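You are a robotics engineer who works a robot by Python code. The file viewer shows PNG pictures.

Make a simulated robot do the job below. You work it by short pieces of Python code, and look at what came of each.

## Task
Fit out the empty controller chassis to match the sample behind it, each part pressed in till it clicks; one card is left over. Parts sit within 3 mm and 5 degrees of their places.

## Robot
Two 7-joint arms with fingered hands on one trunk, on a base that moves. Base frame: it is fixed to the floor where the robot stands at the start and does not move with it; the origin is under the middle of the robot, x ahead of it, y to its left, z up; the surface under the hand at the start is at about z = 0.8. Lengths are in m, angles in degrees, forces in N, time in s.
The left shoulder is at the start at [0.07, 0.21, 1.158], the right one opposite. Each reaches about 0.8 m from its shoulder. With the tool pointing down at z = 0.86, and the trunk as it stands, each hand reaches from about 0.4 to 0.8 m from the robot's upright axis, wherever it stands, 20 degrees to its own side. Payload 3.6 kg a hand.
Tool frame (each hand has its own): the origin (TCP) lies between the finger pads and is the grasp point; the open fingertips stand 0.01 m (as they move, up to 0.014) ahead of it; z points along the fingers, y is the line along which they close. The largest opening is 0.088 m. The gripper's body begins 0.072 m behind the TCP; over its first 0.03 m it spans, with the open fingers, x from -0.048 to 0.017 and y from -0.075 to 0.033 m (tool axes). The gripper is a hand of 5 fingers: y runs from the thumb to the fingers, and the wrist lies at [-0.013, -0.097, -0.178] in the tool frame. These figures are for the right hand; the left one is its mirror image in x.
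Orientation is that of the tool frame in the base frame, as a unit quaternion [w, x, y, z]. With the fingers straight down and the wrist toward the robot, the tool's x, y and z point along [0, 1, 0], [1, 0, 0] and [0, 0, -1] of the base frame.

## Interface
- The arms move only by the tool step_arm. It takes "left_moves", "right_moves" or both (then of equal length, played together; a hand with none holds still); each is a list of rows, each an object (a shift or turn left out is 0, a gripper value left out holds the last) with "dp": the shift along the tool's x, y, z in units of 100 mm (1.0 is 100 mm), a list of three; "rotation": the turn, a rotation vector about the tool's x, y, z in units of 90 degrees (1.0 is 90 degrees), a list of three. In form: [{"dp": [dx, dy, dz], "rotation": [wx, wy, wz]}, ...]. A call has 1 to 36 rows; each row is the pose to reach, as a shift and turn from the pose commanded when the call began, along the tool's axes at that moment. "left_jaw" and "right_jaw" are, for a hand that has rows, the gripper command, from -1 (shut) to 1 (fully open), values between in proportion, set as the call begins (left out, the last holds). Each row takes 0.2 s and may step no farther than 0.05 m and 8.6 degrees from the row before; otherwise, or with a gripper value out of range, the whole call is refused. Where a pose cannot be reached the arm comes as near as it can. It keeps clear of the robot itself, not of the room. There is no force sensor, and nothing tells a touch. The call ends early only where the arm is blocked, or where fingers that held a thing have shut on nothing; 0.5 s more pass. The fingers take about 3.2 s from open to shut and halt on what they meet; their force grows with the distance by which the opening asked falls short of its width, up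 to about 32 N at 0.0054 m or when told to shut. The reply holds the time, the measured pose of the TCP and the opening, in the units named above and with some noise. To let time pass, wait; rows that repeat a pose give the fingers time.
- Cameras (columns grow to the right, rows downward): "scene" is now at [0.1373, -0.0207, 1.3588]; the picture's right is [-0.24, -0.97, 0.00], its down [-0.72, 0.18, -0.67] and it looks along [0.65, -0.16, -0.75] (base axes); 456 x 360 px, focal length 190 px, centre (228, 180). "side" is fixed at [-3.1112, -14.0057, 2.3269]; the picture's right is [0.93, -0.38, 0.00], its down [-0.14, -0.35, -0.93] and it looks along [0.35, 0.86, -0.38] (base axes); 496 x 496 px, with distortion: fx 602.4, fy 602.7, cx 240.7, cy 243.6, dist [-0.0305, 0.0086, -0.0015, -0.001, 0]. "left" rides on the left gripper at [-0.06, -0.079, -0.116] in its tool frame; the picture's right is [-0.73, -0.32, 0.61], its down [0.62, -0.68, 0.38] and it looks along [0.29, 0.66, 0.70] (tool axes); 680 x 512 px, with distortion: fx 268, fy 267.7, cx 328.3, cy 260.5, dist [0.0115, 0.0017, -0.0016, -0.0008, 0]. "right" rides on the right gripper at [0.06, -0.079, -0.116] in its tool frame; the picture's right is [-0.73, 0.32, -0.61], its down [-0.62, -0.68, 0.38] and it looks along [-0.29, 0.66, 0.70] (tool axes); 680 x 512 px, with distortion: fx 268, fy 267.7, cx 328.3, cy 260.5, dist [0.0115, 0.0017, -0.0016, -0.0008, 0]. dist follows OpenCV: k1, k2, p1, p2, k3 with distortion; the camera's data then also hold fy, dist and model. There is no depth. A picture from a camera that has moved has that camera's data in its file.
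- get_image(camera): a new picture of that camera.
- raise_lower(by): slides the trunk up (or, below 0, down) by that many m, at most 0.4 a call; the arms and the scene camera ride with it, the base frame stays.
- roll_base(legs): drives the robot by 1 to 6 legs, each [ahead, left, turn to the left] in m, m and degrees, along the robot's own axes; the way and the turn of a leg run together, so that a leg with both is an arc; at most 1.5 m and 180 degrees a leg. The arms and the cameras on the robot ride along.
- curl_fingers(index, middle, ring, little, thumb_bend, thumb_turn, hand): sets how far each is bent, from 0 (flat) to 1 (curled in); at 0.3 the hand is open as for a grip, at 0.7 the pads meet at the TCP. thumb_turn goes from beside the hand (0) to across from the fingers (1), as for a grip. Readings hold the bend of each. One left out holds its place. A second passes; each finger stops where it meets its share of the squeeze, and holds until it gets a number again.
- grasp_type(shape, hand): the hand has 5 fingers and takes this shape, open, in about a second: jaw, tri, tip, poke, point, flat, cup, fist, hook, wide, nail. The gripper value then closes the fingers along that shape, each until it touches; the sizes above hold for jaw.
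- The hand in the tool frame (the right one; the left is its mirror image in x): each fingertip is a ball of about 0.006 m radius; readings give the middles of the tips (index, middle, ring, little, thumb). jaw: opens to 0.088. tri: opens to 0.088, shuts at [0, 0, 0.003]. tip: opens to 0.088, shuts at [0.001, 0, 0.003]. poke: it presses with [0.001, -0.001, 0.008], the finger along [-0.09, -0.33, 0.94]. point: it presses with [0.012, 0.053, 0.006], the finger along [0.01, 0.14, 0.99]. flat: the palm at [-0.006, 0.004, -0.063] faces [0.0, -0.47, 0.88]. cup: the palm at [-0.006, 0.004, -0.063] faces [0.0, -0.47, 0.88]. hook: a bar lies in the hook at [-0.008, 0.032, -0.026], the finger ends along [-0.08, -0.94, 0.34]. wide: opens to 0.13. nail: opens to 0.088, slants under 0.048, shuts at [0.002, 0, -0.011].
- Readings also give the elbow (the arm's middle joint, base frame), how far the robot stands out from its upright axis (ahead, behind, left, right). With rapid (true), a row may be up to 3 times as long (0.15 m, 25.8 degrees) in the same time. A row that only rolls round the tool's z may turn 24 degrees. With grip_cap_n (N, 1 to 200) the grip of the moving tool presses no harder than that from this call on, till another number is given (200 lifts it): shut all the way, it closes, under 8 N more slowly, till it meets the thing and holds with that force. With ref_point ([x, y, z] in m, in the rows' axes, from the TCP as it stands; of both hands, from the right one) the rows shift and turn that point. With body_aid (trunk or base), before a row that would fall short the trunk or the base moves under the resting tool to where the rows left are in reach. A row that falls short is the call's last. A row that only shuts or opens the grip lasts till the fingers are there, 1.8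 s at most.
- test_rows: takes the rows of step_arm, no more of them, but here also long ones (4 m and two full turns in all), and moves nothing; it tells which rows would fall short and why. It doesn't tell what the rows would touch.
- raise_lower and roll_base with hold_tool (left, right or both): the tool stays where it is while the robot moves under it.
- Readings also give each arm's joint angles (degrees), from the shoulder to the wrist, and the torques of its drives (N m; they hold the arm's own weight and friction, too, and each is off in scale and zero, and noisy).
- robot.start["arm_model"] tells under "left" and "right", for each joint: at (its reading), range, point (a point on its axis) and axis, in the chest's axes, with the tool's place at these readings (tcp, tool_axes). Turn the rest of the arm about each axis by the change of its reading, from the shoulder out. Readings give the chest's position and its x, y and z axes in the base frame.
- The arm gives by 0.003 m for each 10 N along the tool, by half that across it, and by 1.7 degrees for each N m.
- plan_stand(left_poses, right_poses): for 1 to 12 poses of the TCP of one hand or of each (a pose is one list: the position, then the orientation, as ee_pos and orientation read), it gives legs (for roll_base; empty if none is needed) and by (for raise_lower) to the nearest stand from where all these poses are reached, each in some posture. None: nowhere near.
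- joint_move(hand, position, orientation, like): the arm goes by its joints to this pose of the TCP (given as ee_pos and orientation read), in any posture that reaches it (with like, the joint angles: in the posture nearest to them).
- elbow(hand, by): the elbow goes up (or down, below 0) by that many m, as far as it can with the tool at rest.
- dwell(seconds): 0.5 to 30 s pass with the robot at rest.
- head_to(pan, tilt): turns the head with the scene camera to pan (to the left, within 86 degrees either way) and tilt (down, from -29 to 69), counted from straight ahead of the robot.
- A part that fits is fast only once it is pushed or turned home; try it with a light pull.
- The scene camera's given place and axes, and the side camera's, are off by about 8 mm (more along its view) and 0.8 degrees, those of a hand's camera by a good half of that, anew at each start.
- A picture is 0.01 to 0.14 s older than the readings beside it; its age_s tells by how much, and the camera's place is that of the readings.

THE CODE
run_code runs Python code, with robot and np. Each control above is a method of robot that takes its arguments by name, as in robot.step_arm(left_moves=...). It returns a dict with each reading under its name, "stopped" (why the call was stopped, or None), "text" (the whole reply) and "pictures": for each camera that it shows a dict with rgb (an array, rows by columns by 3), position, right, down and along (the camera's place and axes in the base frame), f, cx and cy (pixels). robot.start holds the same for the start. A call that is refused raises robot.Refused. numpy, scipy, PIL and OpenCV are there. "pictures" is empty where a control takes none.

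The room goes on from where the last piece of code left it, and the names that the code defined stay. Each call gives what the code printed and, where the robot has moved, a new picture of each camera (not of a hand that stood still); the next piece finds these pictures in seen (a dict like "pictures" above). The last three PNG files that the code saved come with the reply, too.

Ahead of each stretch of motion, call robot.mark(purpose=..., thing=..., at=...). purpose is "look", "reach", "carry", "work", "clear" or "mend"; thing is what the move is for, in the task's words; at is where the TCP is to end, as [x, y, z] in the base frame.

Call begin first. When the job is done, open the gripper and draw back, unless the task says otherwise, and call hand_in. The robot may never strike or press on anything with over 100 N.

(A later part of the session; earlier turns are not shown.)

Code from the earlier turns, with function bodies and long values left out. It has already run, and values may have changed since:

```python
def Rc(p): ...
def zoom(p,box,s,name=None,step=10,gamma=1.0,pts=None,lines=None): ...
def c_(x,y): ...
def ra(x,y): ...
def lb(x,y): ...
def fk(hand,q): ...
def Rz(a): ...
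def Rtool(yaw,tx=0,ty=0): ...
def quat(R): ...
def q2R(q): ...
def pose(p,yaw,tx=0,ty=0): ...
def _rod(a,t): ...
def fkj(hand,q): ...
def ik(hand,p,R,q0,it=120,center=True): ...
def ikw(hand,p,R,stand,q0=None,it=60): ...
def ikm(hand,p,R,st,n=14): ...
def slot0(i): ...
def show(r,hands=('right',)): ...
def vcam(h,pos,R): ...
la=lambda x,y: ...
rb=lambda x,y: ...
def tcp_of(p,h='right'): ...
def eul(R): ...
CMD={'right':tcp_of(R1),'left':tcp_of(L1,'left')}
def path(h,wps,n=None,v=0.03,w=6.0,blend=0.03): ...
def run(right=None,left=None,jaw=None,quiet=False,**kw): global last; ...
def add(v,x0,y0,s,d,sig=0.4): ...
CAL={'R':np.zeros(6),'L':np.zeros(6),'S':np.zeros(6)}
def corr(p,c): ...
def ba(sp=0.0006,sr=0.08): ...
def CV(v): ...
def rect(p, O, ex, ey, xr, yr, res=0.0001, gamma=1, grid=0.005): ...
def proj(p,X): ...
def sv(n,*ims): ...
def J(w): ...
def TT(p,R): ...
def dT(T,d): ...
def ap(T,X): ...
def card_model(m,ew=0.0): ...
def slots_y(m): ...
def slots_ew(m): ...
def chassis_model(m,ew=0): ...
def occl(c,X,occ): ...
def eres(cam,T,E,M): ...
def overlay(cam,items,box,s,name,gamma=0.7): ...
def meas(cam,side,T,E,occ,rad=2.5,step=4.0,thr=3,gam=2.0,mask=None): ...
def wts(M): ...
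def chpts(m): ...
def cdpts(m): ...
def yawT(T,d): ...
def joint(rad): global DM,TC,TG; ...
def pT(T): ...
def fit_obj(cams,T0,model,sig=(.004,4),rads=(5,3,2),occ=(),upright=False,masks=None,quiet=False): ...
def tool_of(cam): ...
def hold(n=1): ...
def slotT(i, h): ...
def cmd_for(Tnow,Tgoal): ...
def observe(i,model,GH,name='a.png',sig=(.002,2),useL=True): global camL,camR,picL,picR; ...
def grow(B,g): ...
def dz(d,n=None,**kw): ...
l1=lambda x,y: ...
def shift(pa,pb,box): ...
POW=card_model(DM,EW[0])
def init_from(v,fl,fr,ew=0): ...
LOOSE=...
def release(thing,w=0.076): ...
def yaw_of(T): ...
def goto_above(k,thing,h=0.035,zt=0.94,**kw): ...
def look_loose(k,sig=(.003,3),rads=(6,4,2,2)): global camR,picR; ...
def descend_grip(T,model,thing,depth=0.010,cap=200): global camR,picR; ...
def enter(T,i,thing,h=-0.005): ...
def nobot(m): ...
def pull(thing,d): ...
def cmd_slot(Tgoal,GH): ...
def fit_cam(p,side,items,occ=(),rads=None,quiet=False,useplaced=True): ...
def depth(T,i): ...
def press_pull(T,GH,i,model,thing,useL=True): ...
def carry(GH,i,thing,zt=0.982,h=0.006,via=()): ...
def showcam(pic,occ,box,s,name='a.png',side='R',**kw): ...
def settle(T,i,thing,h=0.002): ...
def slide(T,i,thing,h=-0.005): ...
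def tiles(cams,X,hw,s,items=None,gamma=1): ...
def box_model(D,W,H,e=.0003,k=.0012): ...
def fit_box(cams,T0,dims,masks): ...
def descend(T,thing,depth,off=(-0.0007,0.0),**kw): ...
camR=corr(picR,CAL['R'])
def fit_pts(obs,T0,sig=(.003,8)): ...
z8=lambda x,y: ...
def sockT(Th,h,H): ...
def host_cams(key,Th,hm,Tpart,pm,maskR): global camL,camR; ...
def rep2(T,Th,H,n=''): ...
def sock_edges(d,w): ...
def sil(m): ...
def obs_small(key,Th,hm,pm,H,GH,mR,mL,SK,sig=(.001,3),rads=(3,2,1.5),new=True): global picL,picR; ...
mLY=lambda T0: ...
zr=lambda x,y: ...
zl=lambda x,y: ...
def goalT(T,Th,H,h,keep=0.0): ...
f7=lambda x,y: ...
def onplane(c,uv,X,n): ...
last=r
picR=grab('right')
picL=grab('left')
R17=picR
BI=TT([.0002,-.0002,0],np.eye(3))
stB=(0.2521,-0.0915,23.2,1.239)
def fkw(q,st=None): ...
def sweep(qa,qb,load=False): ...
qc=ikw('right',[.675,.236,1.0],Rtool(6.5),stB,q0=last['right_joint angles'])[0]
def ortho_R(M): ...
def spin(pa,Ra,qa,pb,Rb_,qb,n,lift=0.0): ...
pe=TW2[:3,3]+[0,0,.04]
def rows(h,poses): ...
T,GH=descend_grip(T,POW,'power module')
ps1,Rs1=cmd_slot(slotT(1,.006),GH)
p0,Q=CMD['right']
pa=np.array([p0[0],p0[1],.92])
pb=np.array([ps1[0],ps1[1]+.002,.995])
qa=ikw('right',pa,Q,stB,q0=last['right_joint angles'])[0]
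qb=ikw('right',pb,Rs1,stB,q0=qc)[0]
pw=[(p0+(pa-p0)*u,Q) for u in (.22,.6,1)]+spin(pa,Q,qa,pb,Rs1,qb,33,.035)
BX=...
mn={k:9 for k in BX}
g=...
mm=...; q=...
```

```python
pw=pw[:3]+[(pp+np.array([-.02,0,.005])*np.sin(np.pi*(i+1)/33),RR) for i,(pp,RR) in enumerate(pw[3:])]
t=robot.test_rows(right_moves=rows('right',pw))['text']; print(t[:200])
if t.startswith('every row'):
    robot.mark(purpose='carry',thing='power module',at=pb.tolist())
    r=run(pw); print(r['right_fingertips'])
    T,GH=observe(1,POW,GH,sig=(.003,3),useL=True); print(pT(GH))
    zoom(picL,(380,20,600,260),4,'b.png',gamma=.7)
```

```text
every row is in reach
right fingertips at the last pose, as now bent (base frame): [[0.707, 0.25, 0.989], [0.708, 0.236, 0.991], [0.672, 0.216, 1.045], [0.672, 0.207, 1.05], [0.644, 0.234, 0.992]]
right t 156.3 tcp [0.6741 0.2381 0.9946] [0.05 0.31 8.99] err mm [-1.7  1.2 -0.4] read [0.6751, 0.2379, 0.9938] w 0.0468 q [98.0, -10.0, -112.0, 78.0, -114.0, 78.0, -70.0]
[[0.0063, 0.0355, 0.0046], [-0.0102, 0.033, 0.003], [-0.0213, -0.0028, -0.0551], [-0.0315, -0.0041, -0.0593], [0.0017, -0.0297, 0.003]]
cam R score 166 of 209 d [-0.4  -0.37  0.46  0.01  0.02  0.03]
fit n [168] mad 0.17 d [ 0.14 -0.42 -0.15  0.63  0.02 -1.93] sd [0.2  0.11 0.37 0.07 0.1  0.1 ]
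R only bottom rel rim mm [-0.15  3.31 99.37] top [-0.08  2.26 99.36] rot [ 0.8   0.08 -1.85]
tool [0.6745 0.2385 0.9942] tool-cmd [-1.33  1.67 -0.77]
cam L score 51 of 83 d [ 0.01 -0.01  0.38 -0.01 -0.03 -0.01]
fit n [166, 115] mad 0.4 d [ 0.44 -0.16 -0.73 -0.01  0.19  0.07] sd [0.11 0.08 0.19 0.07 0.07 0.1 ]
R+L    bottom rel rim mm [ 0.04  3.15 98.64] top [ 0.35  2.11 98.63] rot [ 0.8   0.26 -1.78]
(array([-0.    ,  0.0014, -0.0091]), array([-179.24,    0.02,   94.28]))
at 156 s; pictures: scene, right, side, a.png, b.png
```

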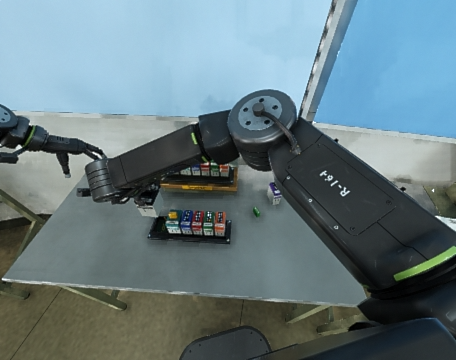

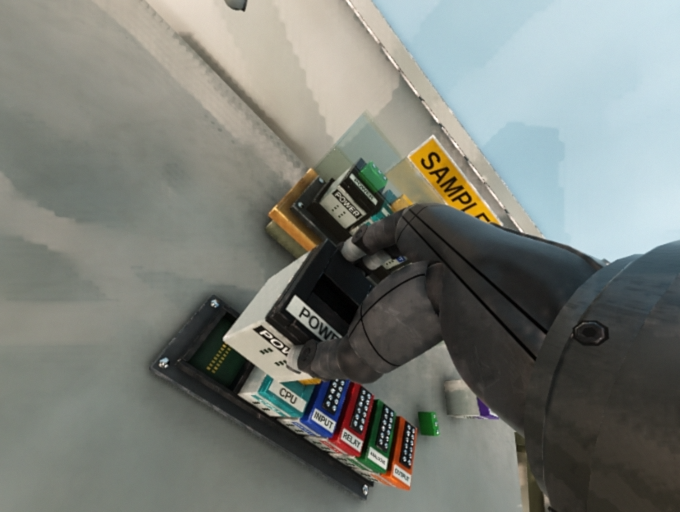

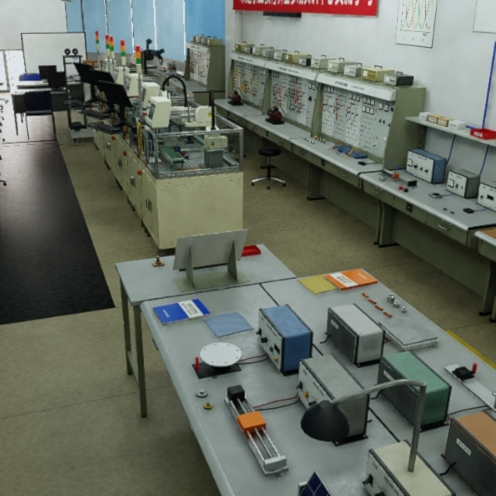

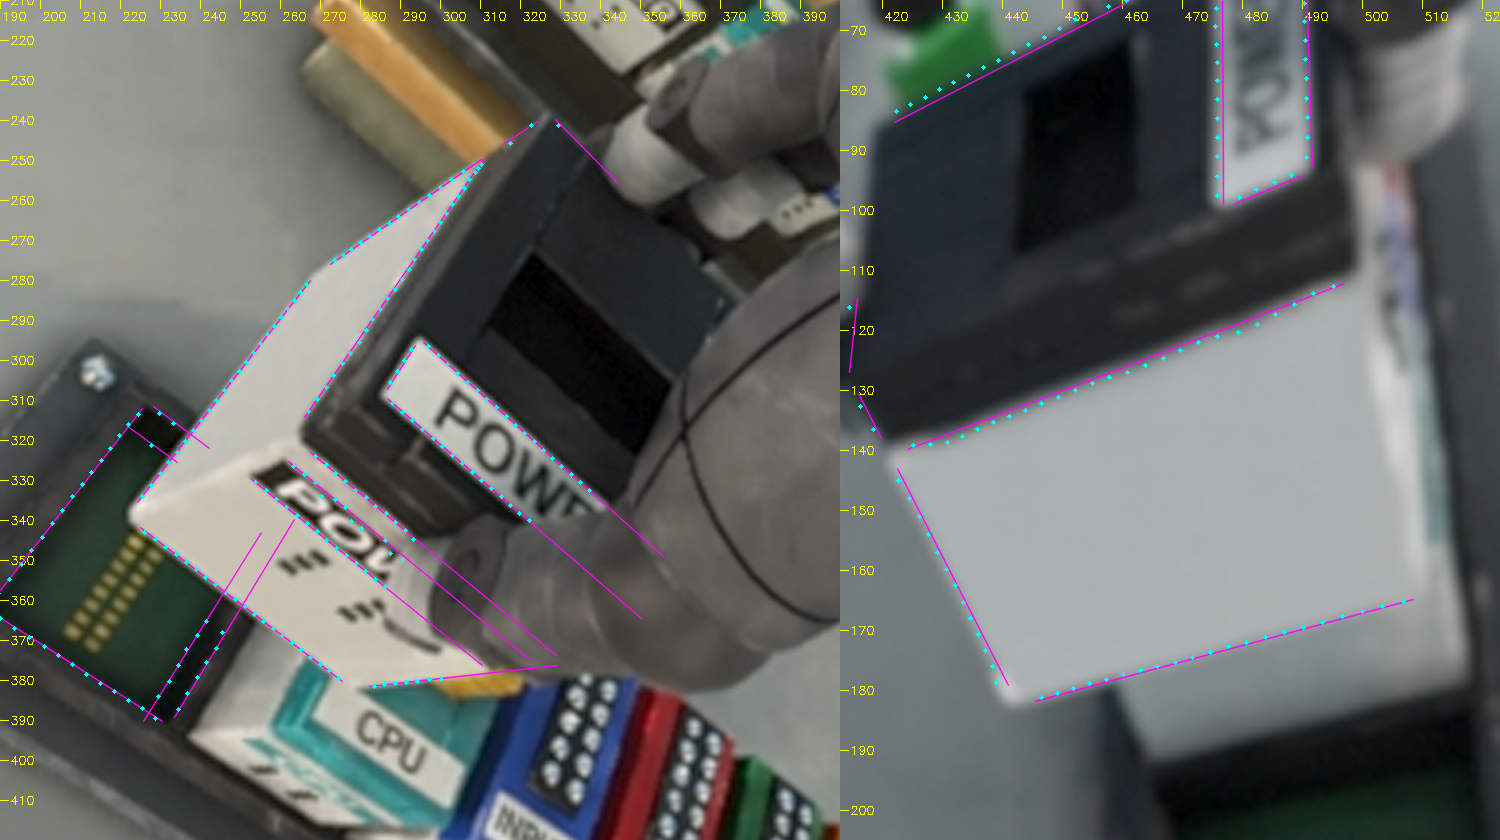

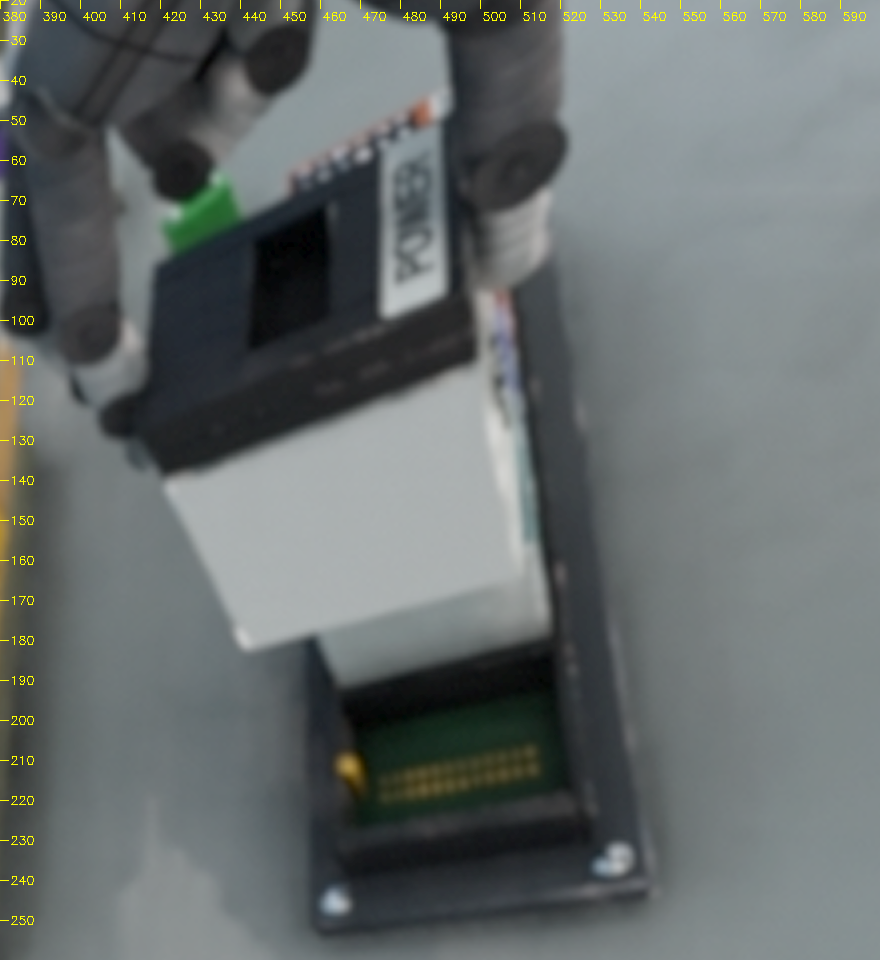

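```python
observe.__defaults__=('a.png',(.002,2),True)
p,R=cmd_for(T,slotT(1,.003)@BI); p1,_=cmd_for(T,slotT(1,.05)@BI)
robot.mark(purpose='carry',thing='power module',at=p.tolist())
r=run(path('right',[(p1,R),(p,R)],n=7)); print(r['right_fingertips'],r['right_joint torques'])
T,GH=observe(1,POW,GH); print(pT(GH))
```

```text
right t 158.1 tcp [0.6734 0.2367 0.8996] [-0.96 -0.12 10.7 ] err mm [-2.6  2.2  0.2] read [0.6741, 0.2355, 0.8992] w 0.0468 q [77.0, -9.0, -106.0, 72.0, -135.0, 81.0, -76.0]
[[0.0084, 0.0344, 0.0051], [-0.0071, 0.0332, 0.0045], [-0.0213, -0.0028, -0.0551], [-0.0315, -0.0041, -0.0593], [-0.0001, -0.0299, 0.0034]] [13.9, -1.64, 4.8, 0.67, -0.63, 0.24, 0.06]
cam R score 157 of 209 d [ 0.1   0.35  0.11  0.08 -0.01 -0.01]
fit n [165] mad 0.12 d [-0.2   0.03  0.62  1.33  0.25  3.32] sd [0.14 0.08 0.25 0.07 0.07 0.09]
R only bottom rel rim mm [-1.22  1.94  4.53] top [-1.19  0.43  4.51] rot [ 1.16 -0.04  3.34]
tool [0.6734 0.2365 0.8995] tool-cmd [-2.58  2.06  0.08]
cam L score 31 of 58 d [-0.51  0.14 -0.24 -0.01 -0.03 -0.04]
fit n [163, 99] mad 0.27 d [ 0.23 -0.14 -0.4   0.03  0.08  0.02] sd [0.15 0.1  0.27 0.07 0.08 0.09]
R+L    bottom rel rim mm [-1.09  1.85  4.13] top [-0.95  0.31  4.11] rot [1.19 0.04 3.37]
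(array([-0.0001,  0.0014, -0.0093]), array([-177.88,   -0.23,   90.94]))
at 158 s; pictures: scene, right, side, a.png
```

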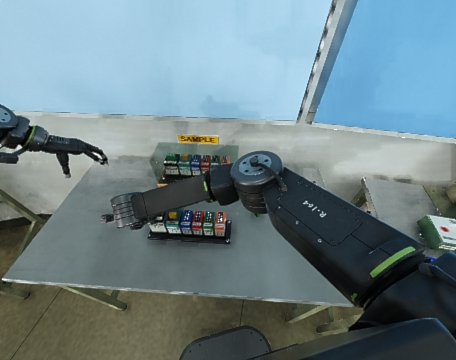

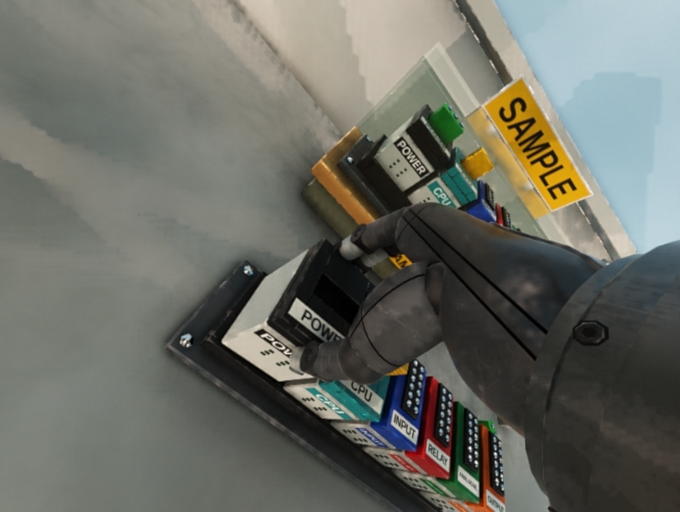

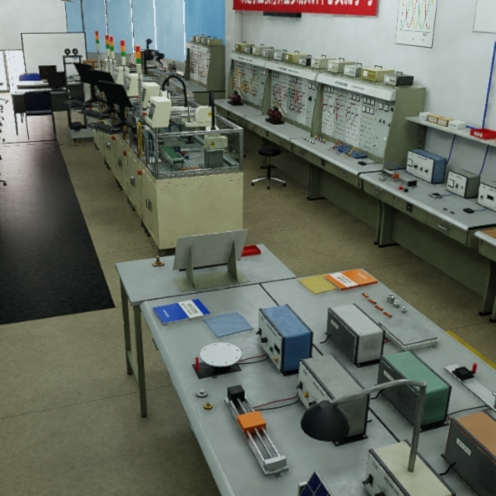

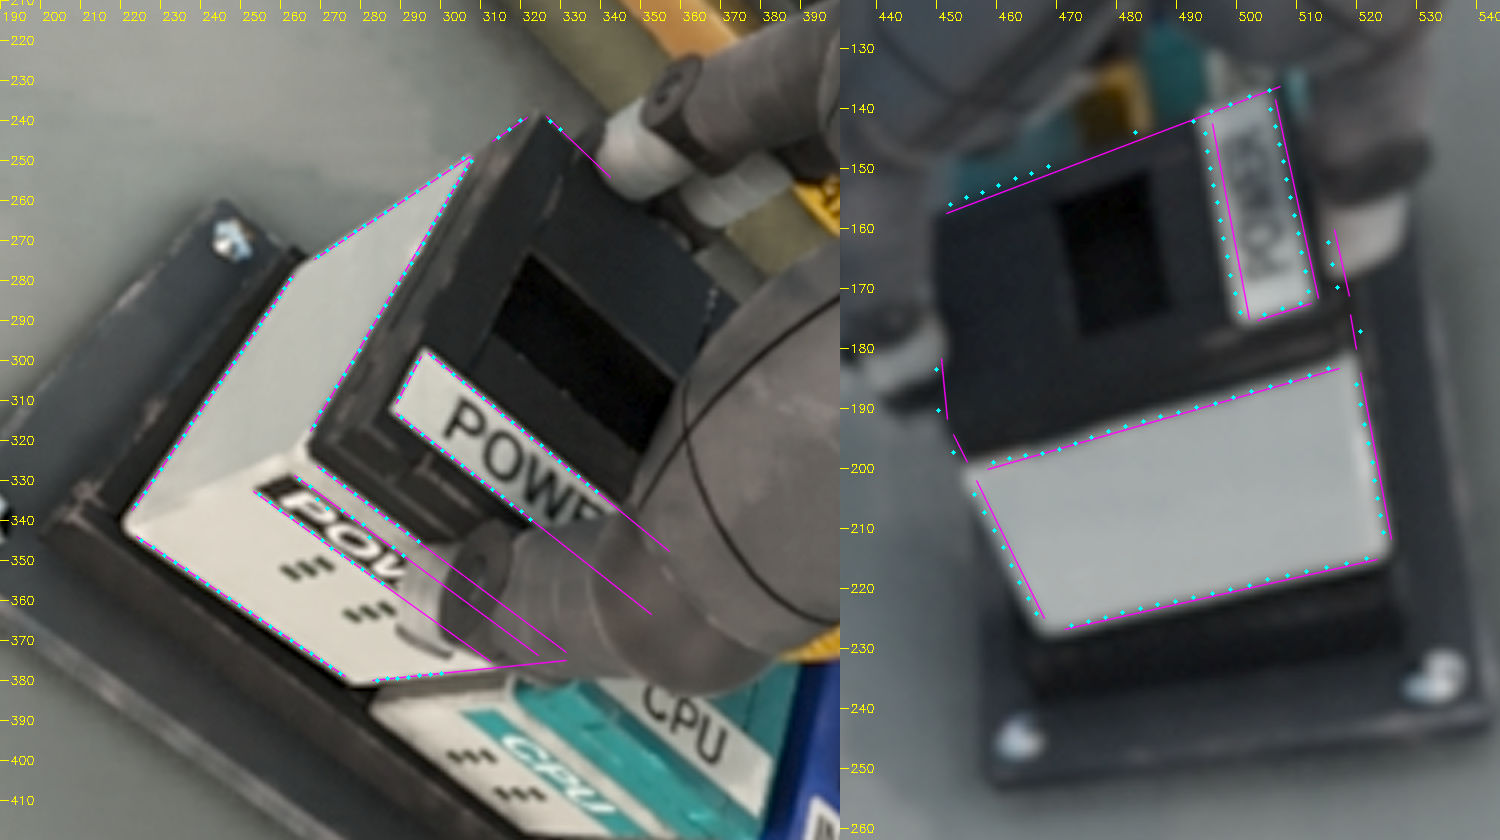

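```python
p,R=cmd_for(T,slotT(1,.0015)@BI)
robot.mark(purpose='carry',thing='power module',at=p.tolist())
r=run(path('right',[(p,R)],n=2),grip_cap_n=20); print(r['right_fingertips'],r['right_joint torques'])
T,GH=observe(1,POW,GH); print(pT(GH))
```

```text
right t 159.2 tcp [0.6756 0.2351 0.8981] [-2.18  0.1   7.48] err mm [-1.5  1.3  1.3] read [0.6756, 0.2351, 0.8962] w 0.0518 q [79.0, -12.0, -108.0, 68.0, -132.0, 81.0, -73.0]
[[0.0072, 0.0361, 0.0047], [-0.0078, 0.033, 0.0033], [-0.0213, -0.0028, -0.0551], [-0.0315, -0.0041, -0.0593], [0.0025, -0.0305, 0.0025]] [14.77, -2.9, 4.46, 0.1, -0.53, 0.29, 0.04]
cam R score 97 of 190 d [-1.84  1.5   0.06  0.32  0.56  0.21]
fit n [169] mad 0.18 d [-0.31  0.42  0.37 -0.85 -0.24 -2.09] sd [0.16 0.11 0.29 0.07 0.08 0.1 ]
R only bottom rel rim mm [ 0.99 -2.27  2.51] top [ 0.23 -0.9   2.49] rot [-1.03 -0.62 -2.15]
tool [0.6752 0.2349 0.8975] tool-cmd [-1.92  1.11  0.64]
cam L score 36 of 70 d [-0.64  0.09 -0.52  0.04 -0.03 -0.01]
fit n [170, 82] mad 0.27 d [ 0.28 -0.12 -0.48  0.02  0.11  0.05] sd [0.16 0.1  0.29 0.07 0.08 0.1 ]
R+L    bottom rel rim mm [ 1.12 -2.38  2.03] top [ 0.5  -1.04  2.01] rot [-1.01 -0.51 -2.1 ]
(array([ 0.0002,  0.0014, -0.0092]), array([-178.72,   -0.16,   92.98]))
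at 159 s; pictures: scene, right, side, a.png
```

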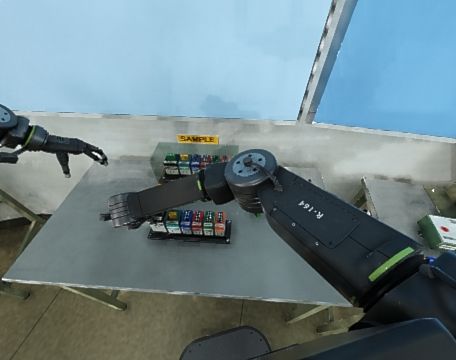

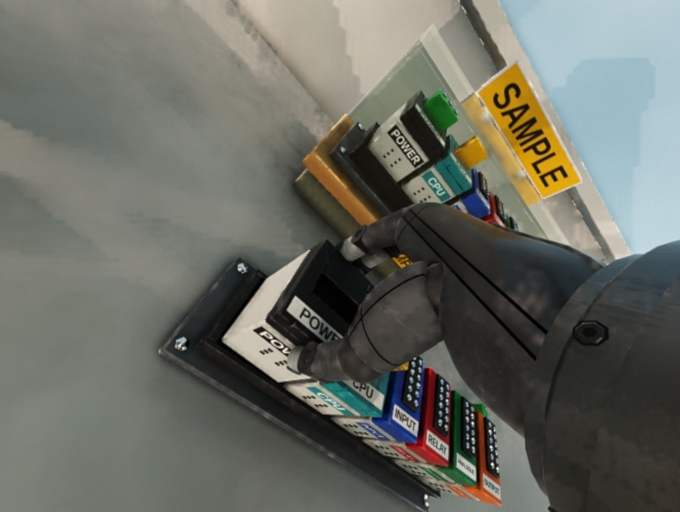

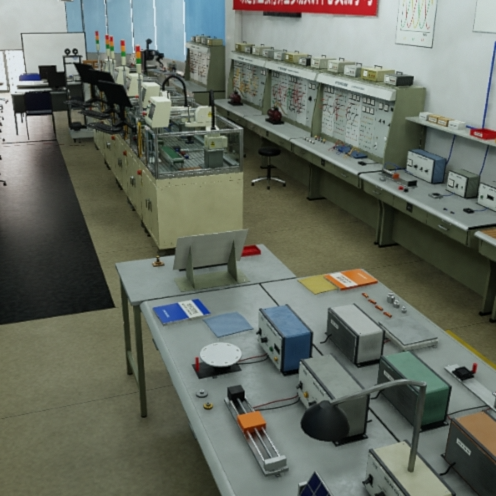

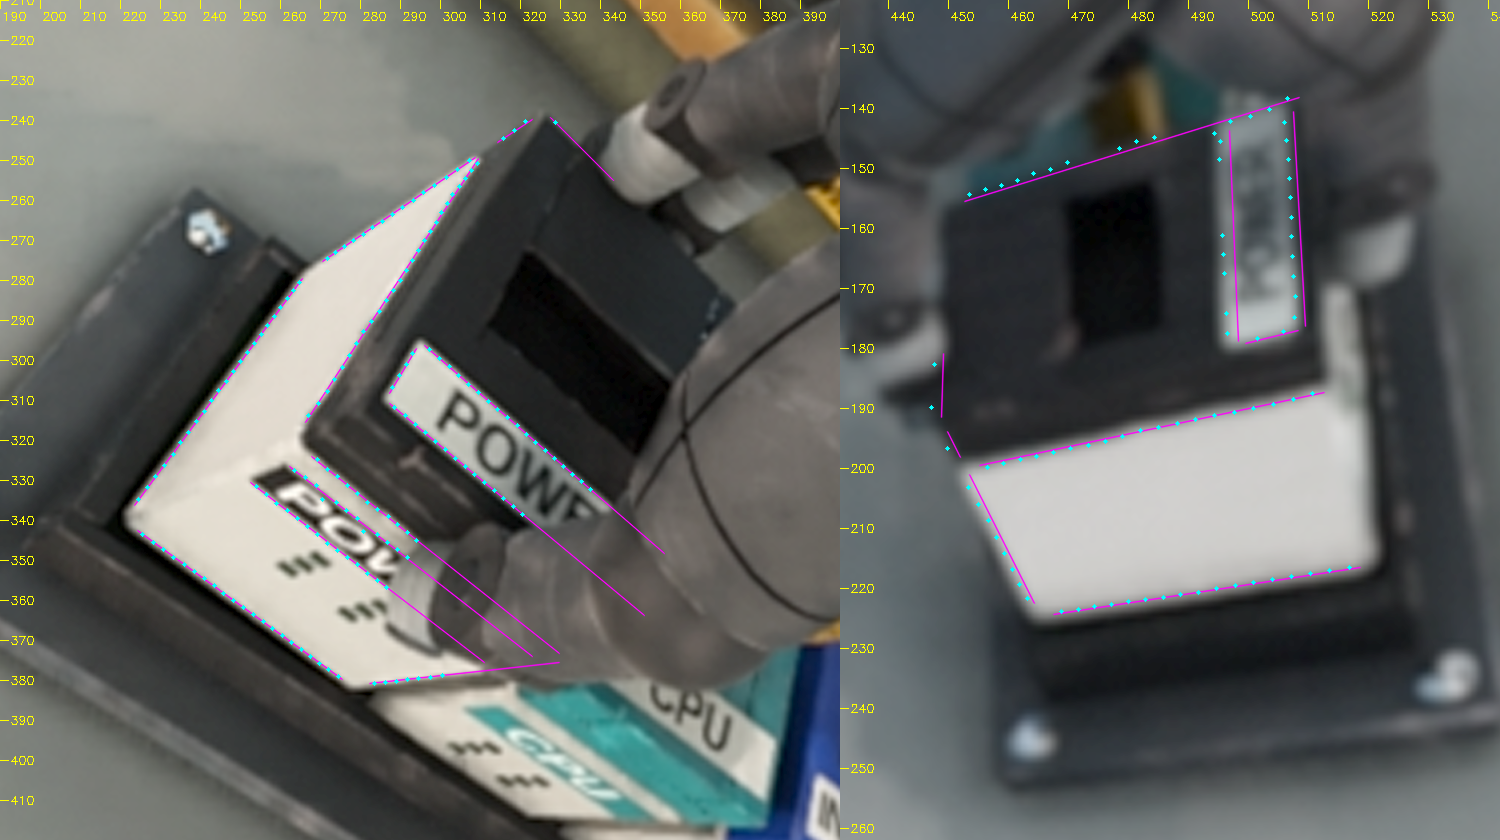

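```python
fit_cam.__defaults__=((),None,False,False)
T,GH=observe(1,POW,GH); print(pT(GH))
showcam(picR,[(T,POW[1])],(150,240,510,512),4,'b.png',useplaced=False);
showcam(picR,[(T,POW[1])],(150,240,510,512),4,'c.png',useplaced=True);
```

```text
cam R score 13 of 14 d [-0.01  0.03 -0.3  -0.01  0.01 -0.01]
fit n [169] mad 0.17 d [-0.28  0.13  0.49 -0.02 -0.11 -0.06] sd [0.16 0.1  0.29 0.07 0.08 0.1 ]
R only bottom rel rim mm [ 0.46 -1.93  3.34] top [ 0.55 -0.71  3.33] rot [-0.94  0.04 -2.02]
tool [0.6754 0.2351 0.8983] tool-cmd [-1.73  1.34  1.49]
cam L score 25 of 36 d [-0.26 -0.07  0.02 -0.   -0.02 -0.01]
fit n [167, 87] mad 0.37 d [ 0.75 -0.33 -1.35  0.06  0.31  0.12] sd [0.16 0.11 0.3  0.08 0.08 0.11]
R+L    bottom rel rim mm [ 0.8  -2.22  2.  ] top [ 1.29 -1.09  1.99] rot [-0.88  0.35 -1.9 ]
(array([-0.    ,  0.0019, -0.0083]), array([-178.68,   -0.35,   92.91]))
cam R score 13 of 15 d [-0.01  0.03 -0.3  -0.01  0.01 -0.01]
cam R score 116 of 208 d [-2.24  0.96  0.32  0.18  0.58  0.14]
at 159 s; pictures: a.png, b.png, c.png
```

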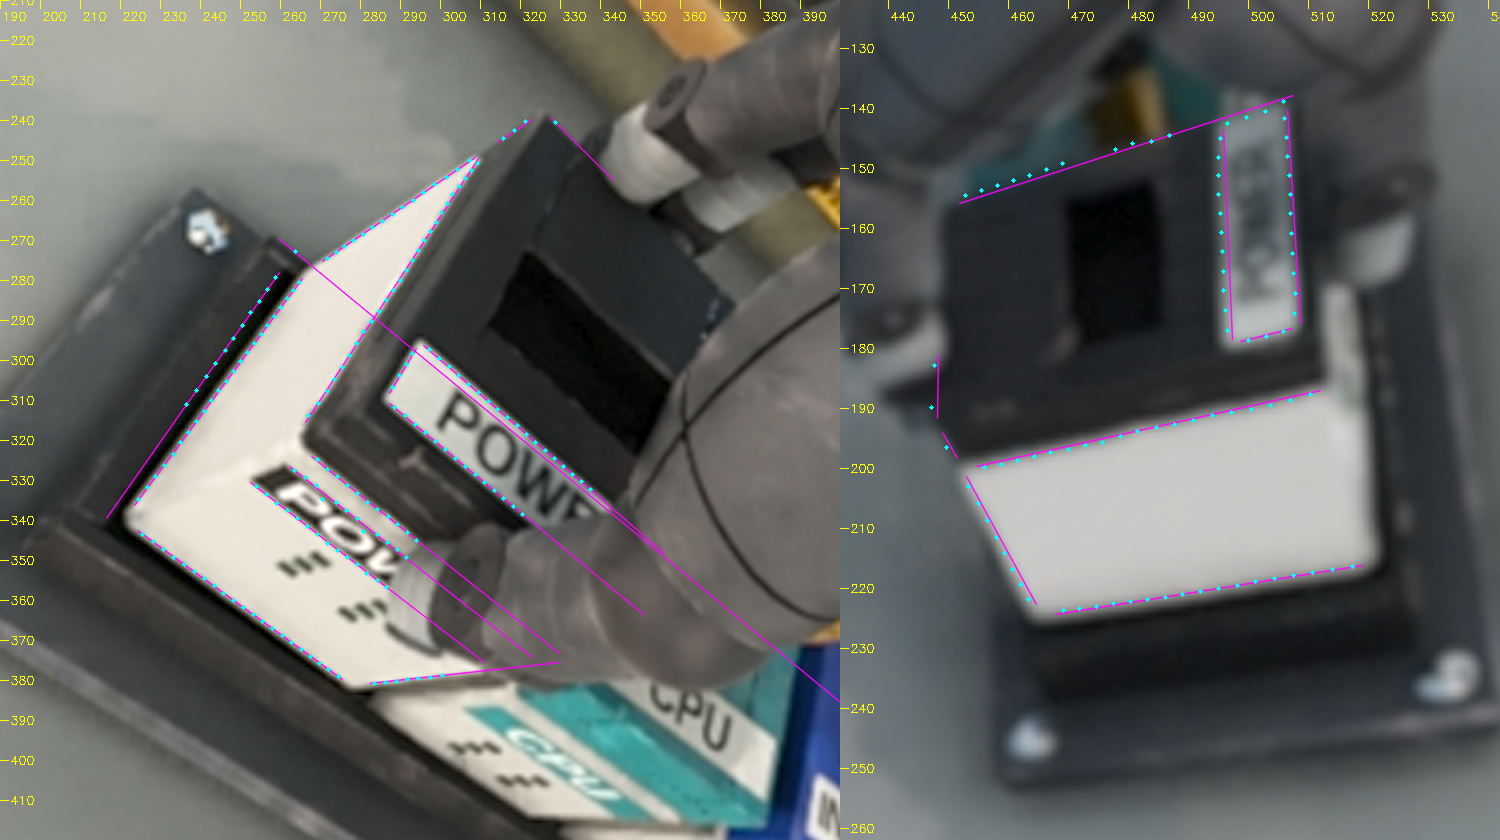

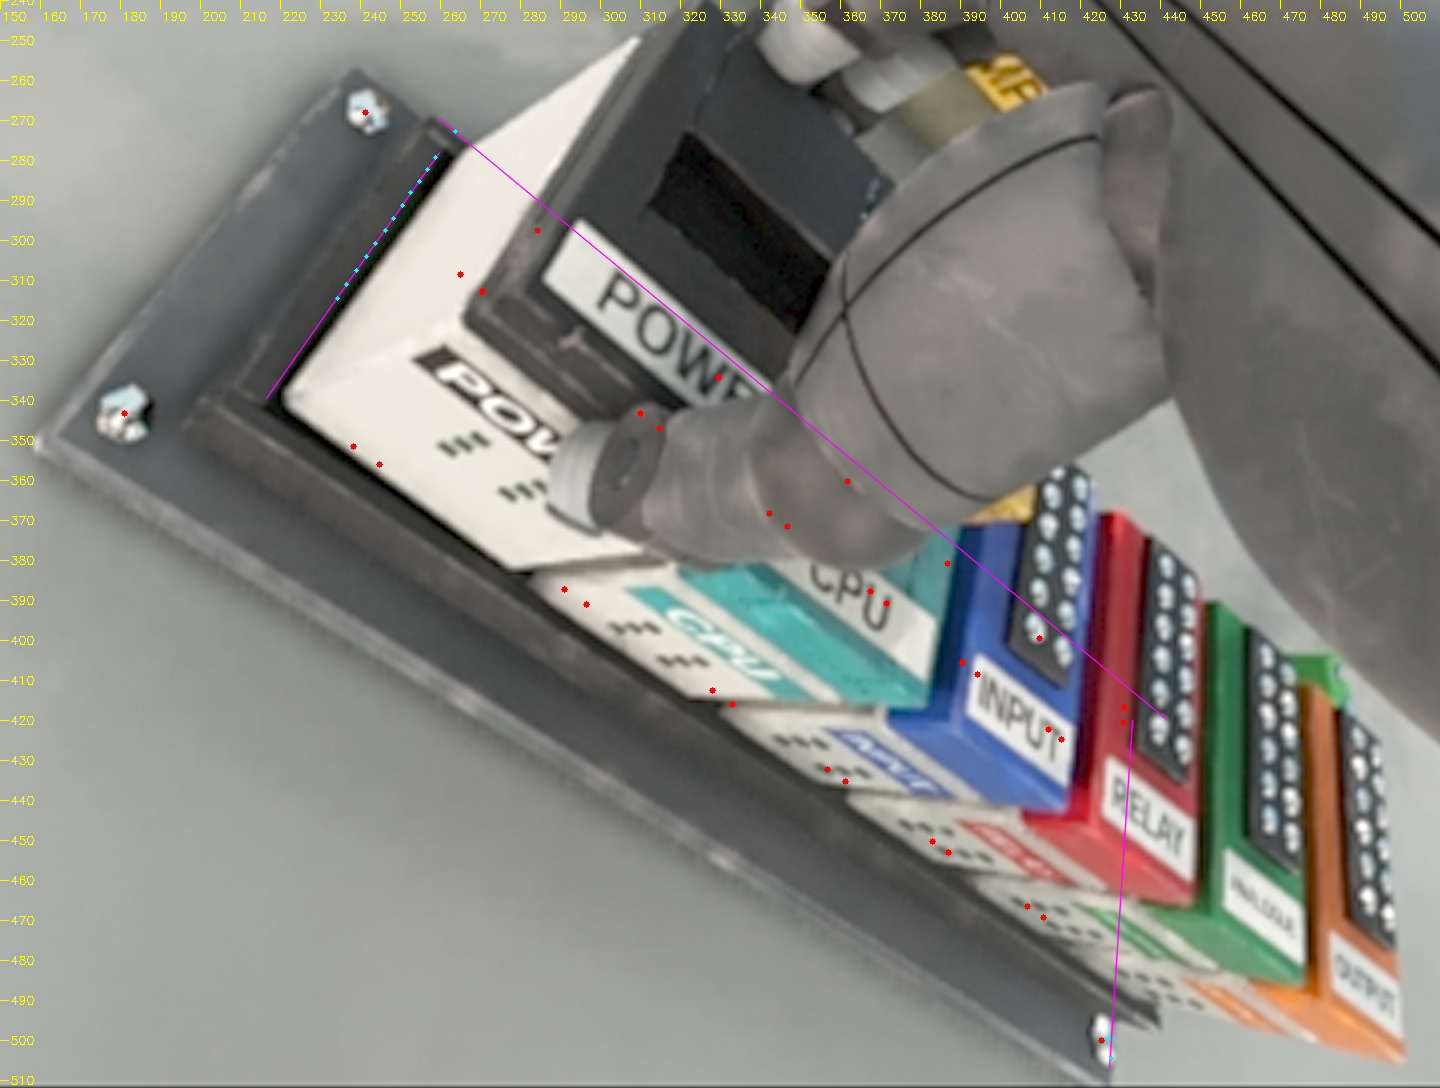

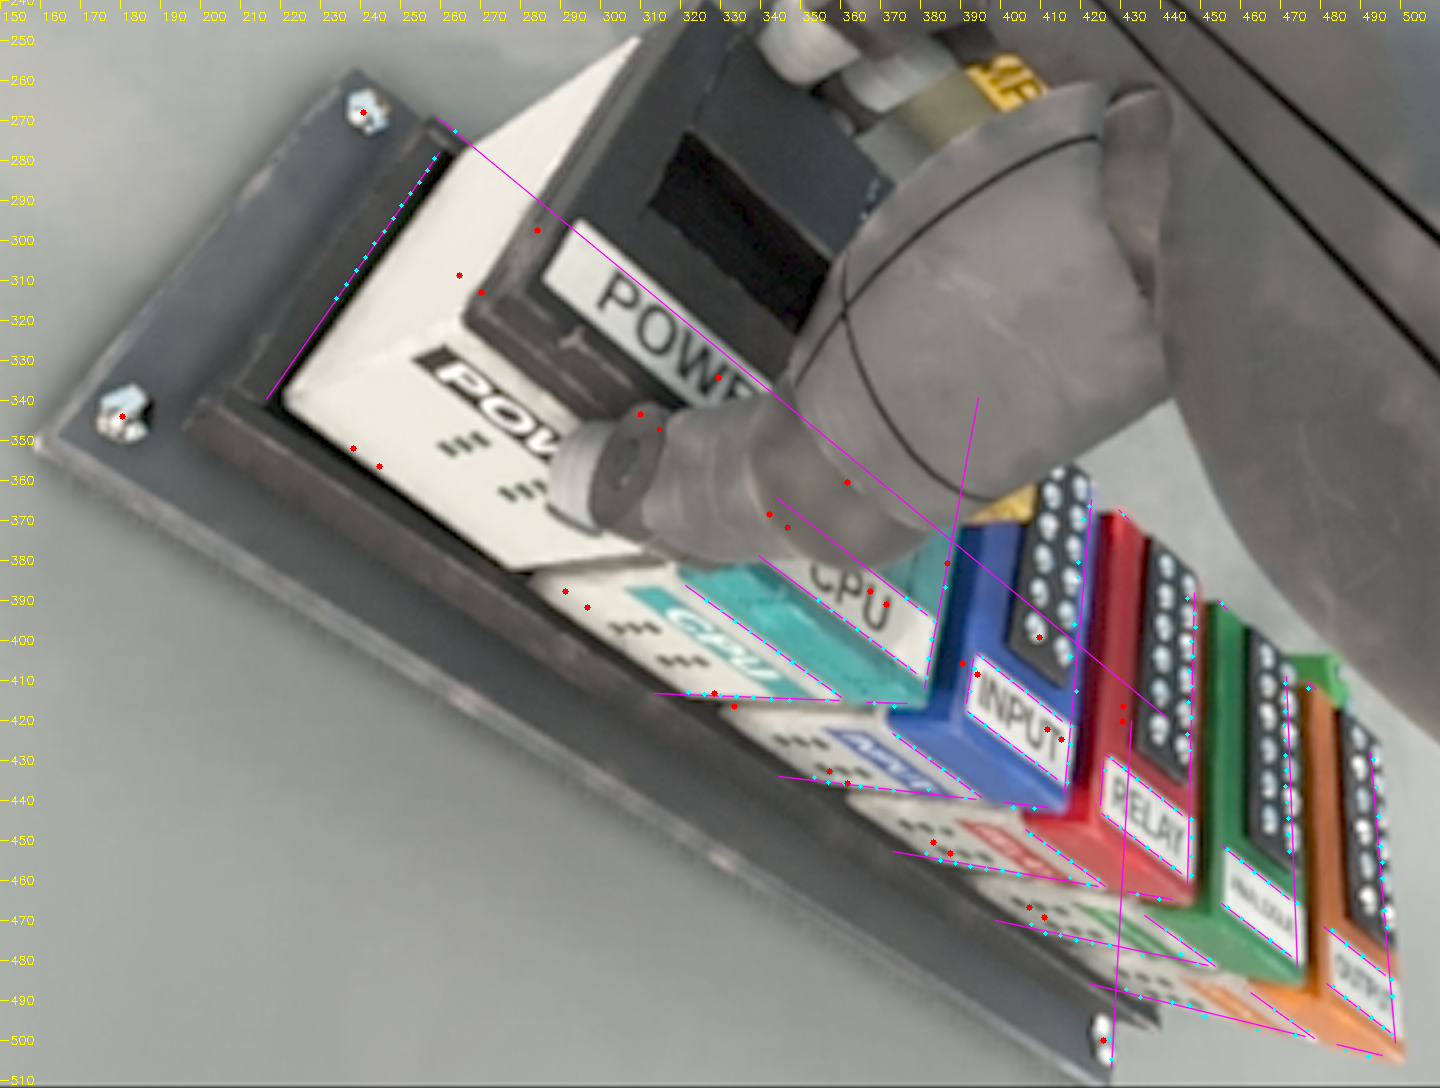

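```python
T,GH=observe(1,POW,GH)
print(BI.round(4))
print(pT(T))
```

```text
cam R score 13 of 15 d [-0.01  0.04 -0.3  -0.01  0.01 -0.01]
fit n [169] mad 0.17 d [-0.75  0.33  1.32 -0.06 -0.31 -0.12] sd [0.17 0.1  0.29 0.07 0.08 0.1 ]
R only bottom rel rim mm [ 0.46 -1.94  3.32] top [ 0.56 -0.71  3.31] rot [-0.94  0.04 -2.01]
tool [0.6754 0.2351 0.8983] tool-cmd [-1.73  1.34  1.49]
cam L score 24 of 33 d [-0.25 -0.01  0.03 -0.   -0.02 -0.01]
fit n [167, 88] mad 0.36 d [ 0.79 -0.35 -1.42  0.07  0.32  0.12] sd [0.16 0.1  0.3  0.08 0.08 0.11]
R+L    bottom rel rim mm [ 0.82 -2.24  1.91] top [ 1.33 -1.11  1.9 ] rot [-0.87  0.37 -1.9 ]
[[ 1.      0.      0.      0.0002]
 [ 0.      1.      0.     -0.0002]
 [ 0.      0.      1.      0.    ]
 [ 0.      0.      0.      1.    ]]
(array([0.6772, 0.2356, 0.9066]), array([-0.87,  0.37,  4.56]))
at 159 s; pictures: a.png
```

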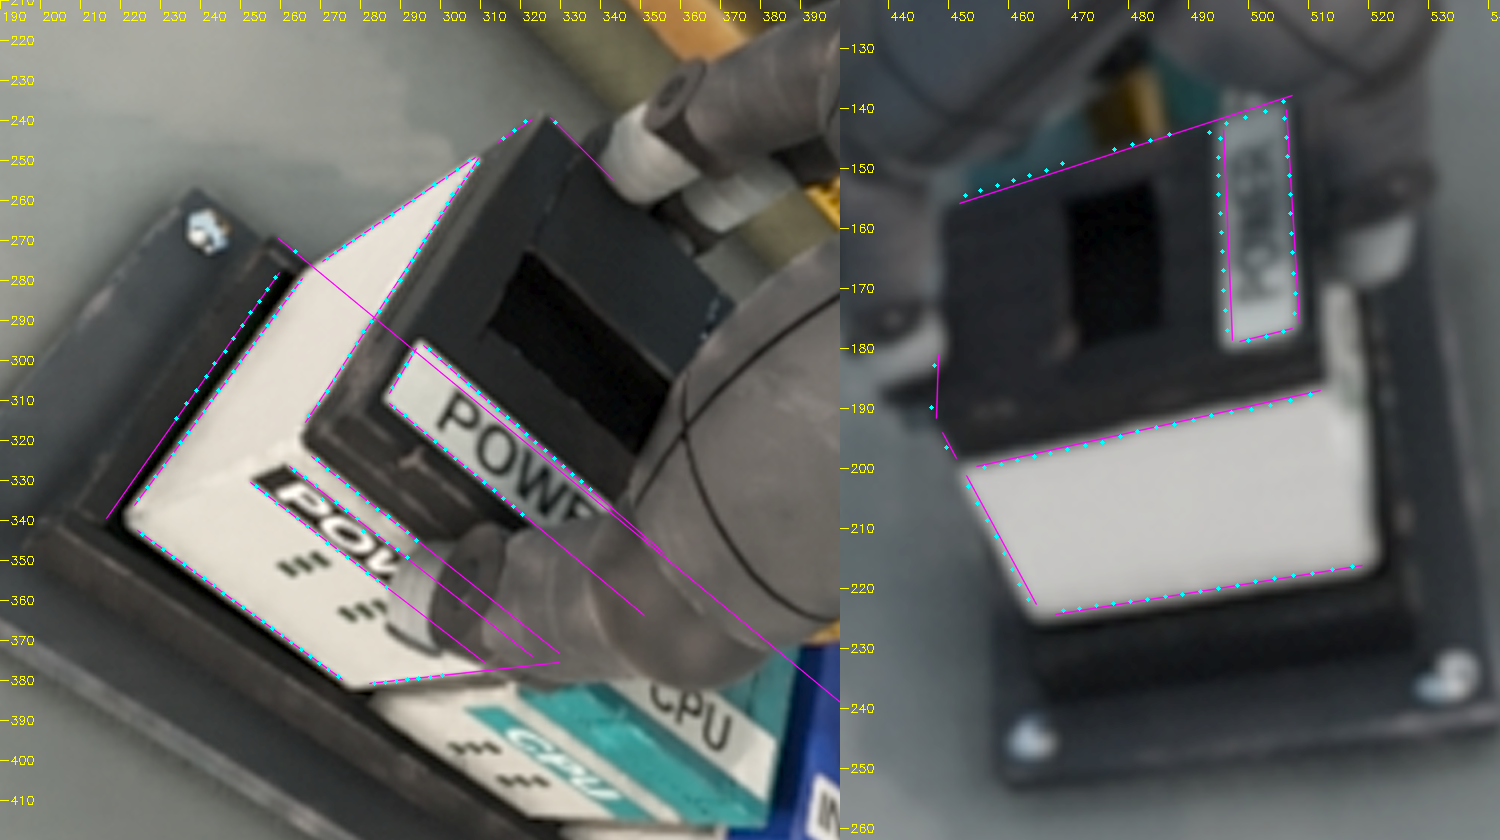

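```python
p,R=cmd_for(T,slotT(1,.001)@BI)
print(p-CMD['right'][0],eul(R))
robot.mark(purpose='carry',thing='power module',at=p.tolist())
r=run(path('right',[(p,R)],n=3))
T,GH=observe(1,POW,GH)
print(pT(GH))
```

```text
[-0.00112431  0.00093239 -0.00092603] [-1.26267122 -0.38078208  9.18064638]
right t 160.4 tcp [0.6743 0.2365 0.896 ] [-1.2  -0.52  9.31] err mm [-1.7  1.7  0.1] read [0.6756, 0.2354, 0.8944] w 0.0512 q [78.0, -10.0, -107.0, 70.0, -134.0, 81.0, -74.0]
cam R score 0 of 0 d [0. 0. 0. 0. 0. 0.]
fit n [167] mad 0.15 d [-0.73  0.02  1.49  0.92 -0.24  0.93] sd [0.16 0.1  0.29 0.07 0.08 0.09]
R only bottom rel rim mm [0.16 1.65 1.1 ] top [-0.42  0.25  1.08] rot [ 1.07 -0.46  0.87]
tool [0.6743 0.2365 0.896 ] tool-cmd [-1.69  1.72  0.09]
cam L score 22 of 31 d [-0.23 -0.    0.13 -0.01 -0.02 -0.01]
fit n [164, 79] mad 0.3 d [ 0.42 -0.21 -0.73  0.04  0.18  0.07] sd [0.16 0.11 0.3  0.07 0.08 0.1 ]
R+L    bottom rel rim mm [0.35 1.5  0.37] top [0.01 0.06 0.35] rot [ 1.11 -0.28  0.94]
(array([-0.0002,  0.0016, -0.009 ]), array([-177.71,   -0.28,   91.91]))
at 160 s; pictures: scene, side, a.png
```

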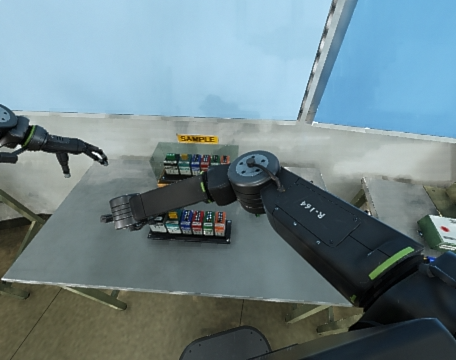

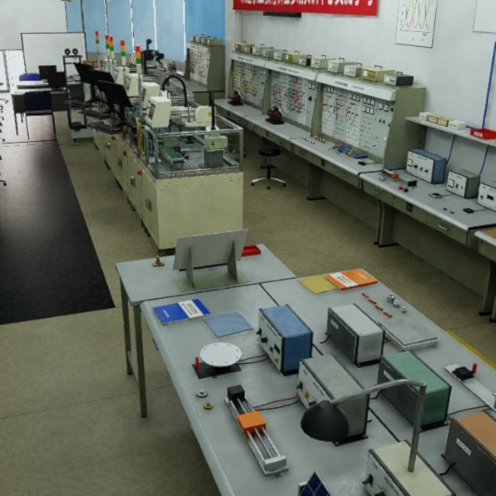

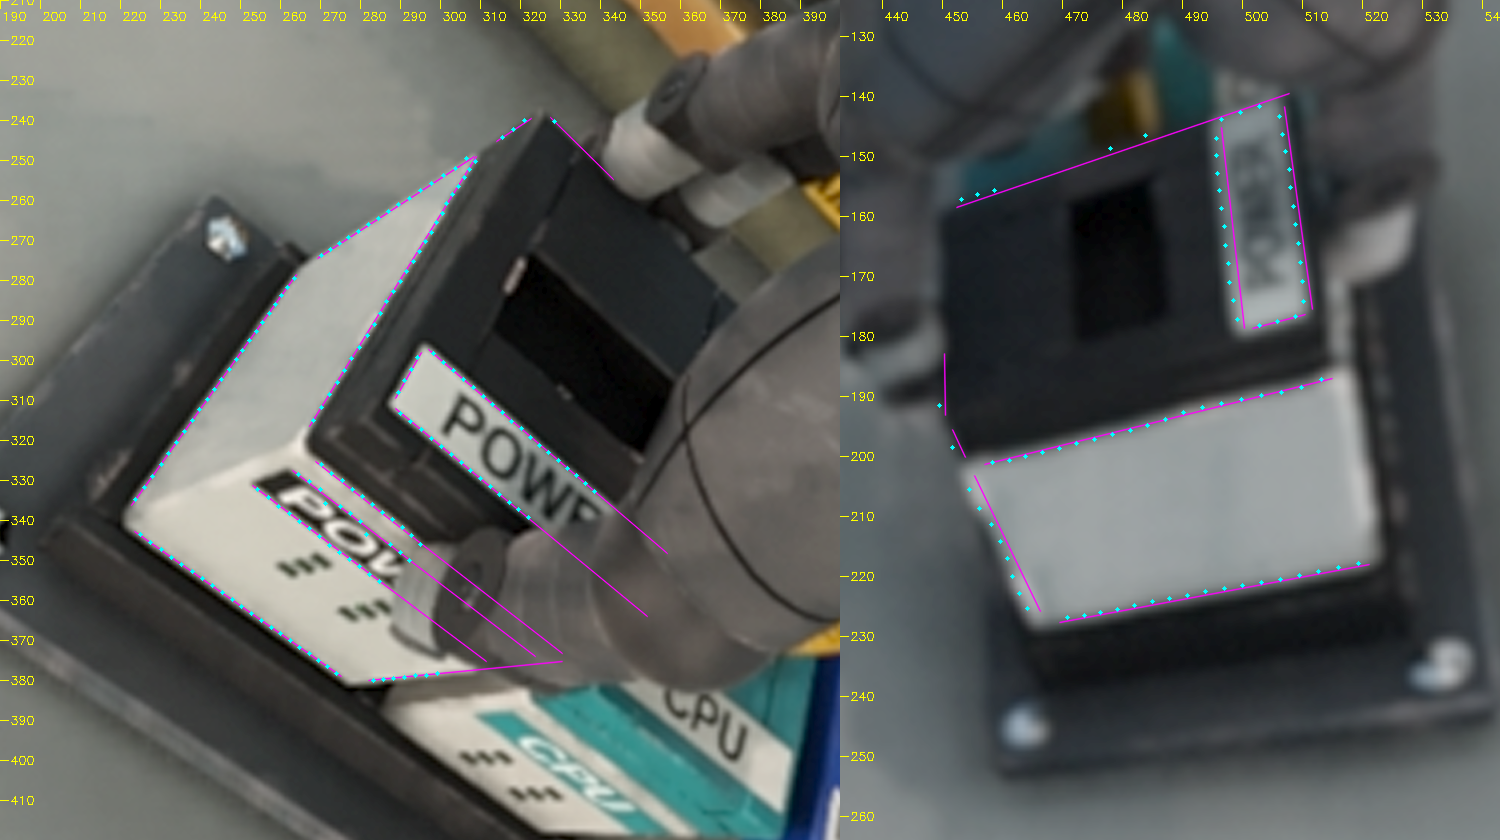

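```python
p,R=cmd_for(T,slotT(1,.0004)@BI)
print(p-CMD['right'][0],eul(R))
robot.mark(purpose='carry',thing='power module',at=p.tolist())
r=run(path('right',[(p,R)],n=2))
print(r['right_fingertips'])
T,GH=observe(1,POW,GH)
print(pT(GH))
```

```text
[ 0.00016447 -0.00041573  0.00008705] [-2.35926969 -0.06650154  8.23825385]
right t 161.1 tcp [0.6739 0.2346 0.8954] [-2.15 -0.36  8.28] err mm [-2.2  0.3 -0.6] read [0.6757, 0.2349, 0.8959] w 0.0525 q [78.0, -11.0, -107.0, 69.0, -134.0, 82.0, -74.0]
[[0.0069, 0.0346, 0.0053], [-0.0074, 0.033, 0.0034], [-0.0213, -0.0028, -0.0551], [-0.0315, -0.0041, -0.0593], [0.0002, -0.0306, 0.0025]]
cam R score 0 of 2 d [ 1.14  0.06 -0.39 -0.02  0.05 -0.03]
fit n [161] mad 0.17 d [-0.71 -0.08  0.77 -0.19 -0.19  0.68] sd [0.17 0.11 0.3  0.07 0.08 0.1 ]
R only bottom rel rim mm [-0.67 -2.65  1.59] top [-1.12 -2.51  1.59] rot [-0.11 -0.35  0.59]
tool [0.6741 0.2338 0.8965] tool-cmd [-1.99 -0.51  0.48]
cam L score 23 of 32 d [-0.21  0.07  0.05 -0.02 -0.03 -0.03]
fit n [161, 62] mad 0.39 d [ 0.8  -0.42 -1.47  0.13  0.33  0.14] sd [0.2  0.13 0.38 0.08 0.1  0.11]
R+L    bottom rel rim mm [-0.28 -2.91  0.13] top [-0.31 -2.93  0.13] rot [ 0.02 -0.02  0.73]
(array([-0.0007,  0.0017, -0.0083]), array([-177.78,   -0.39,   91.07]))
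at 161 s; pictures: scene, side, a.png
```

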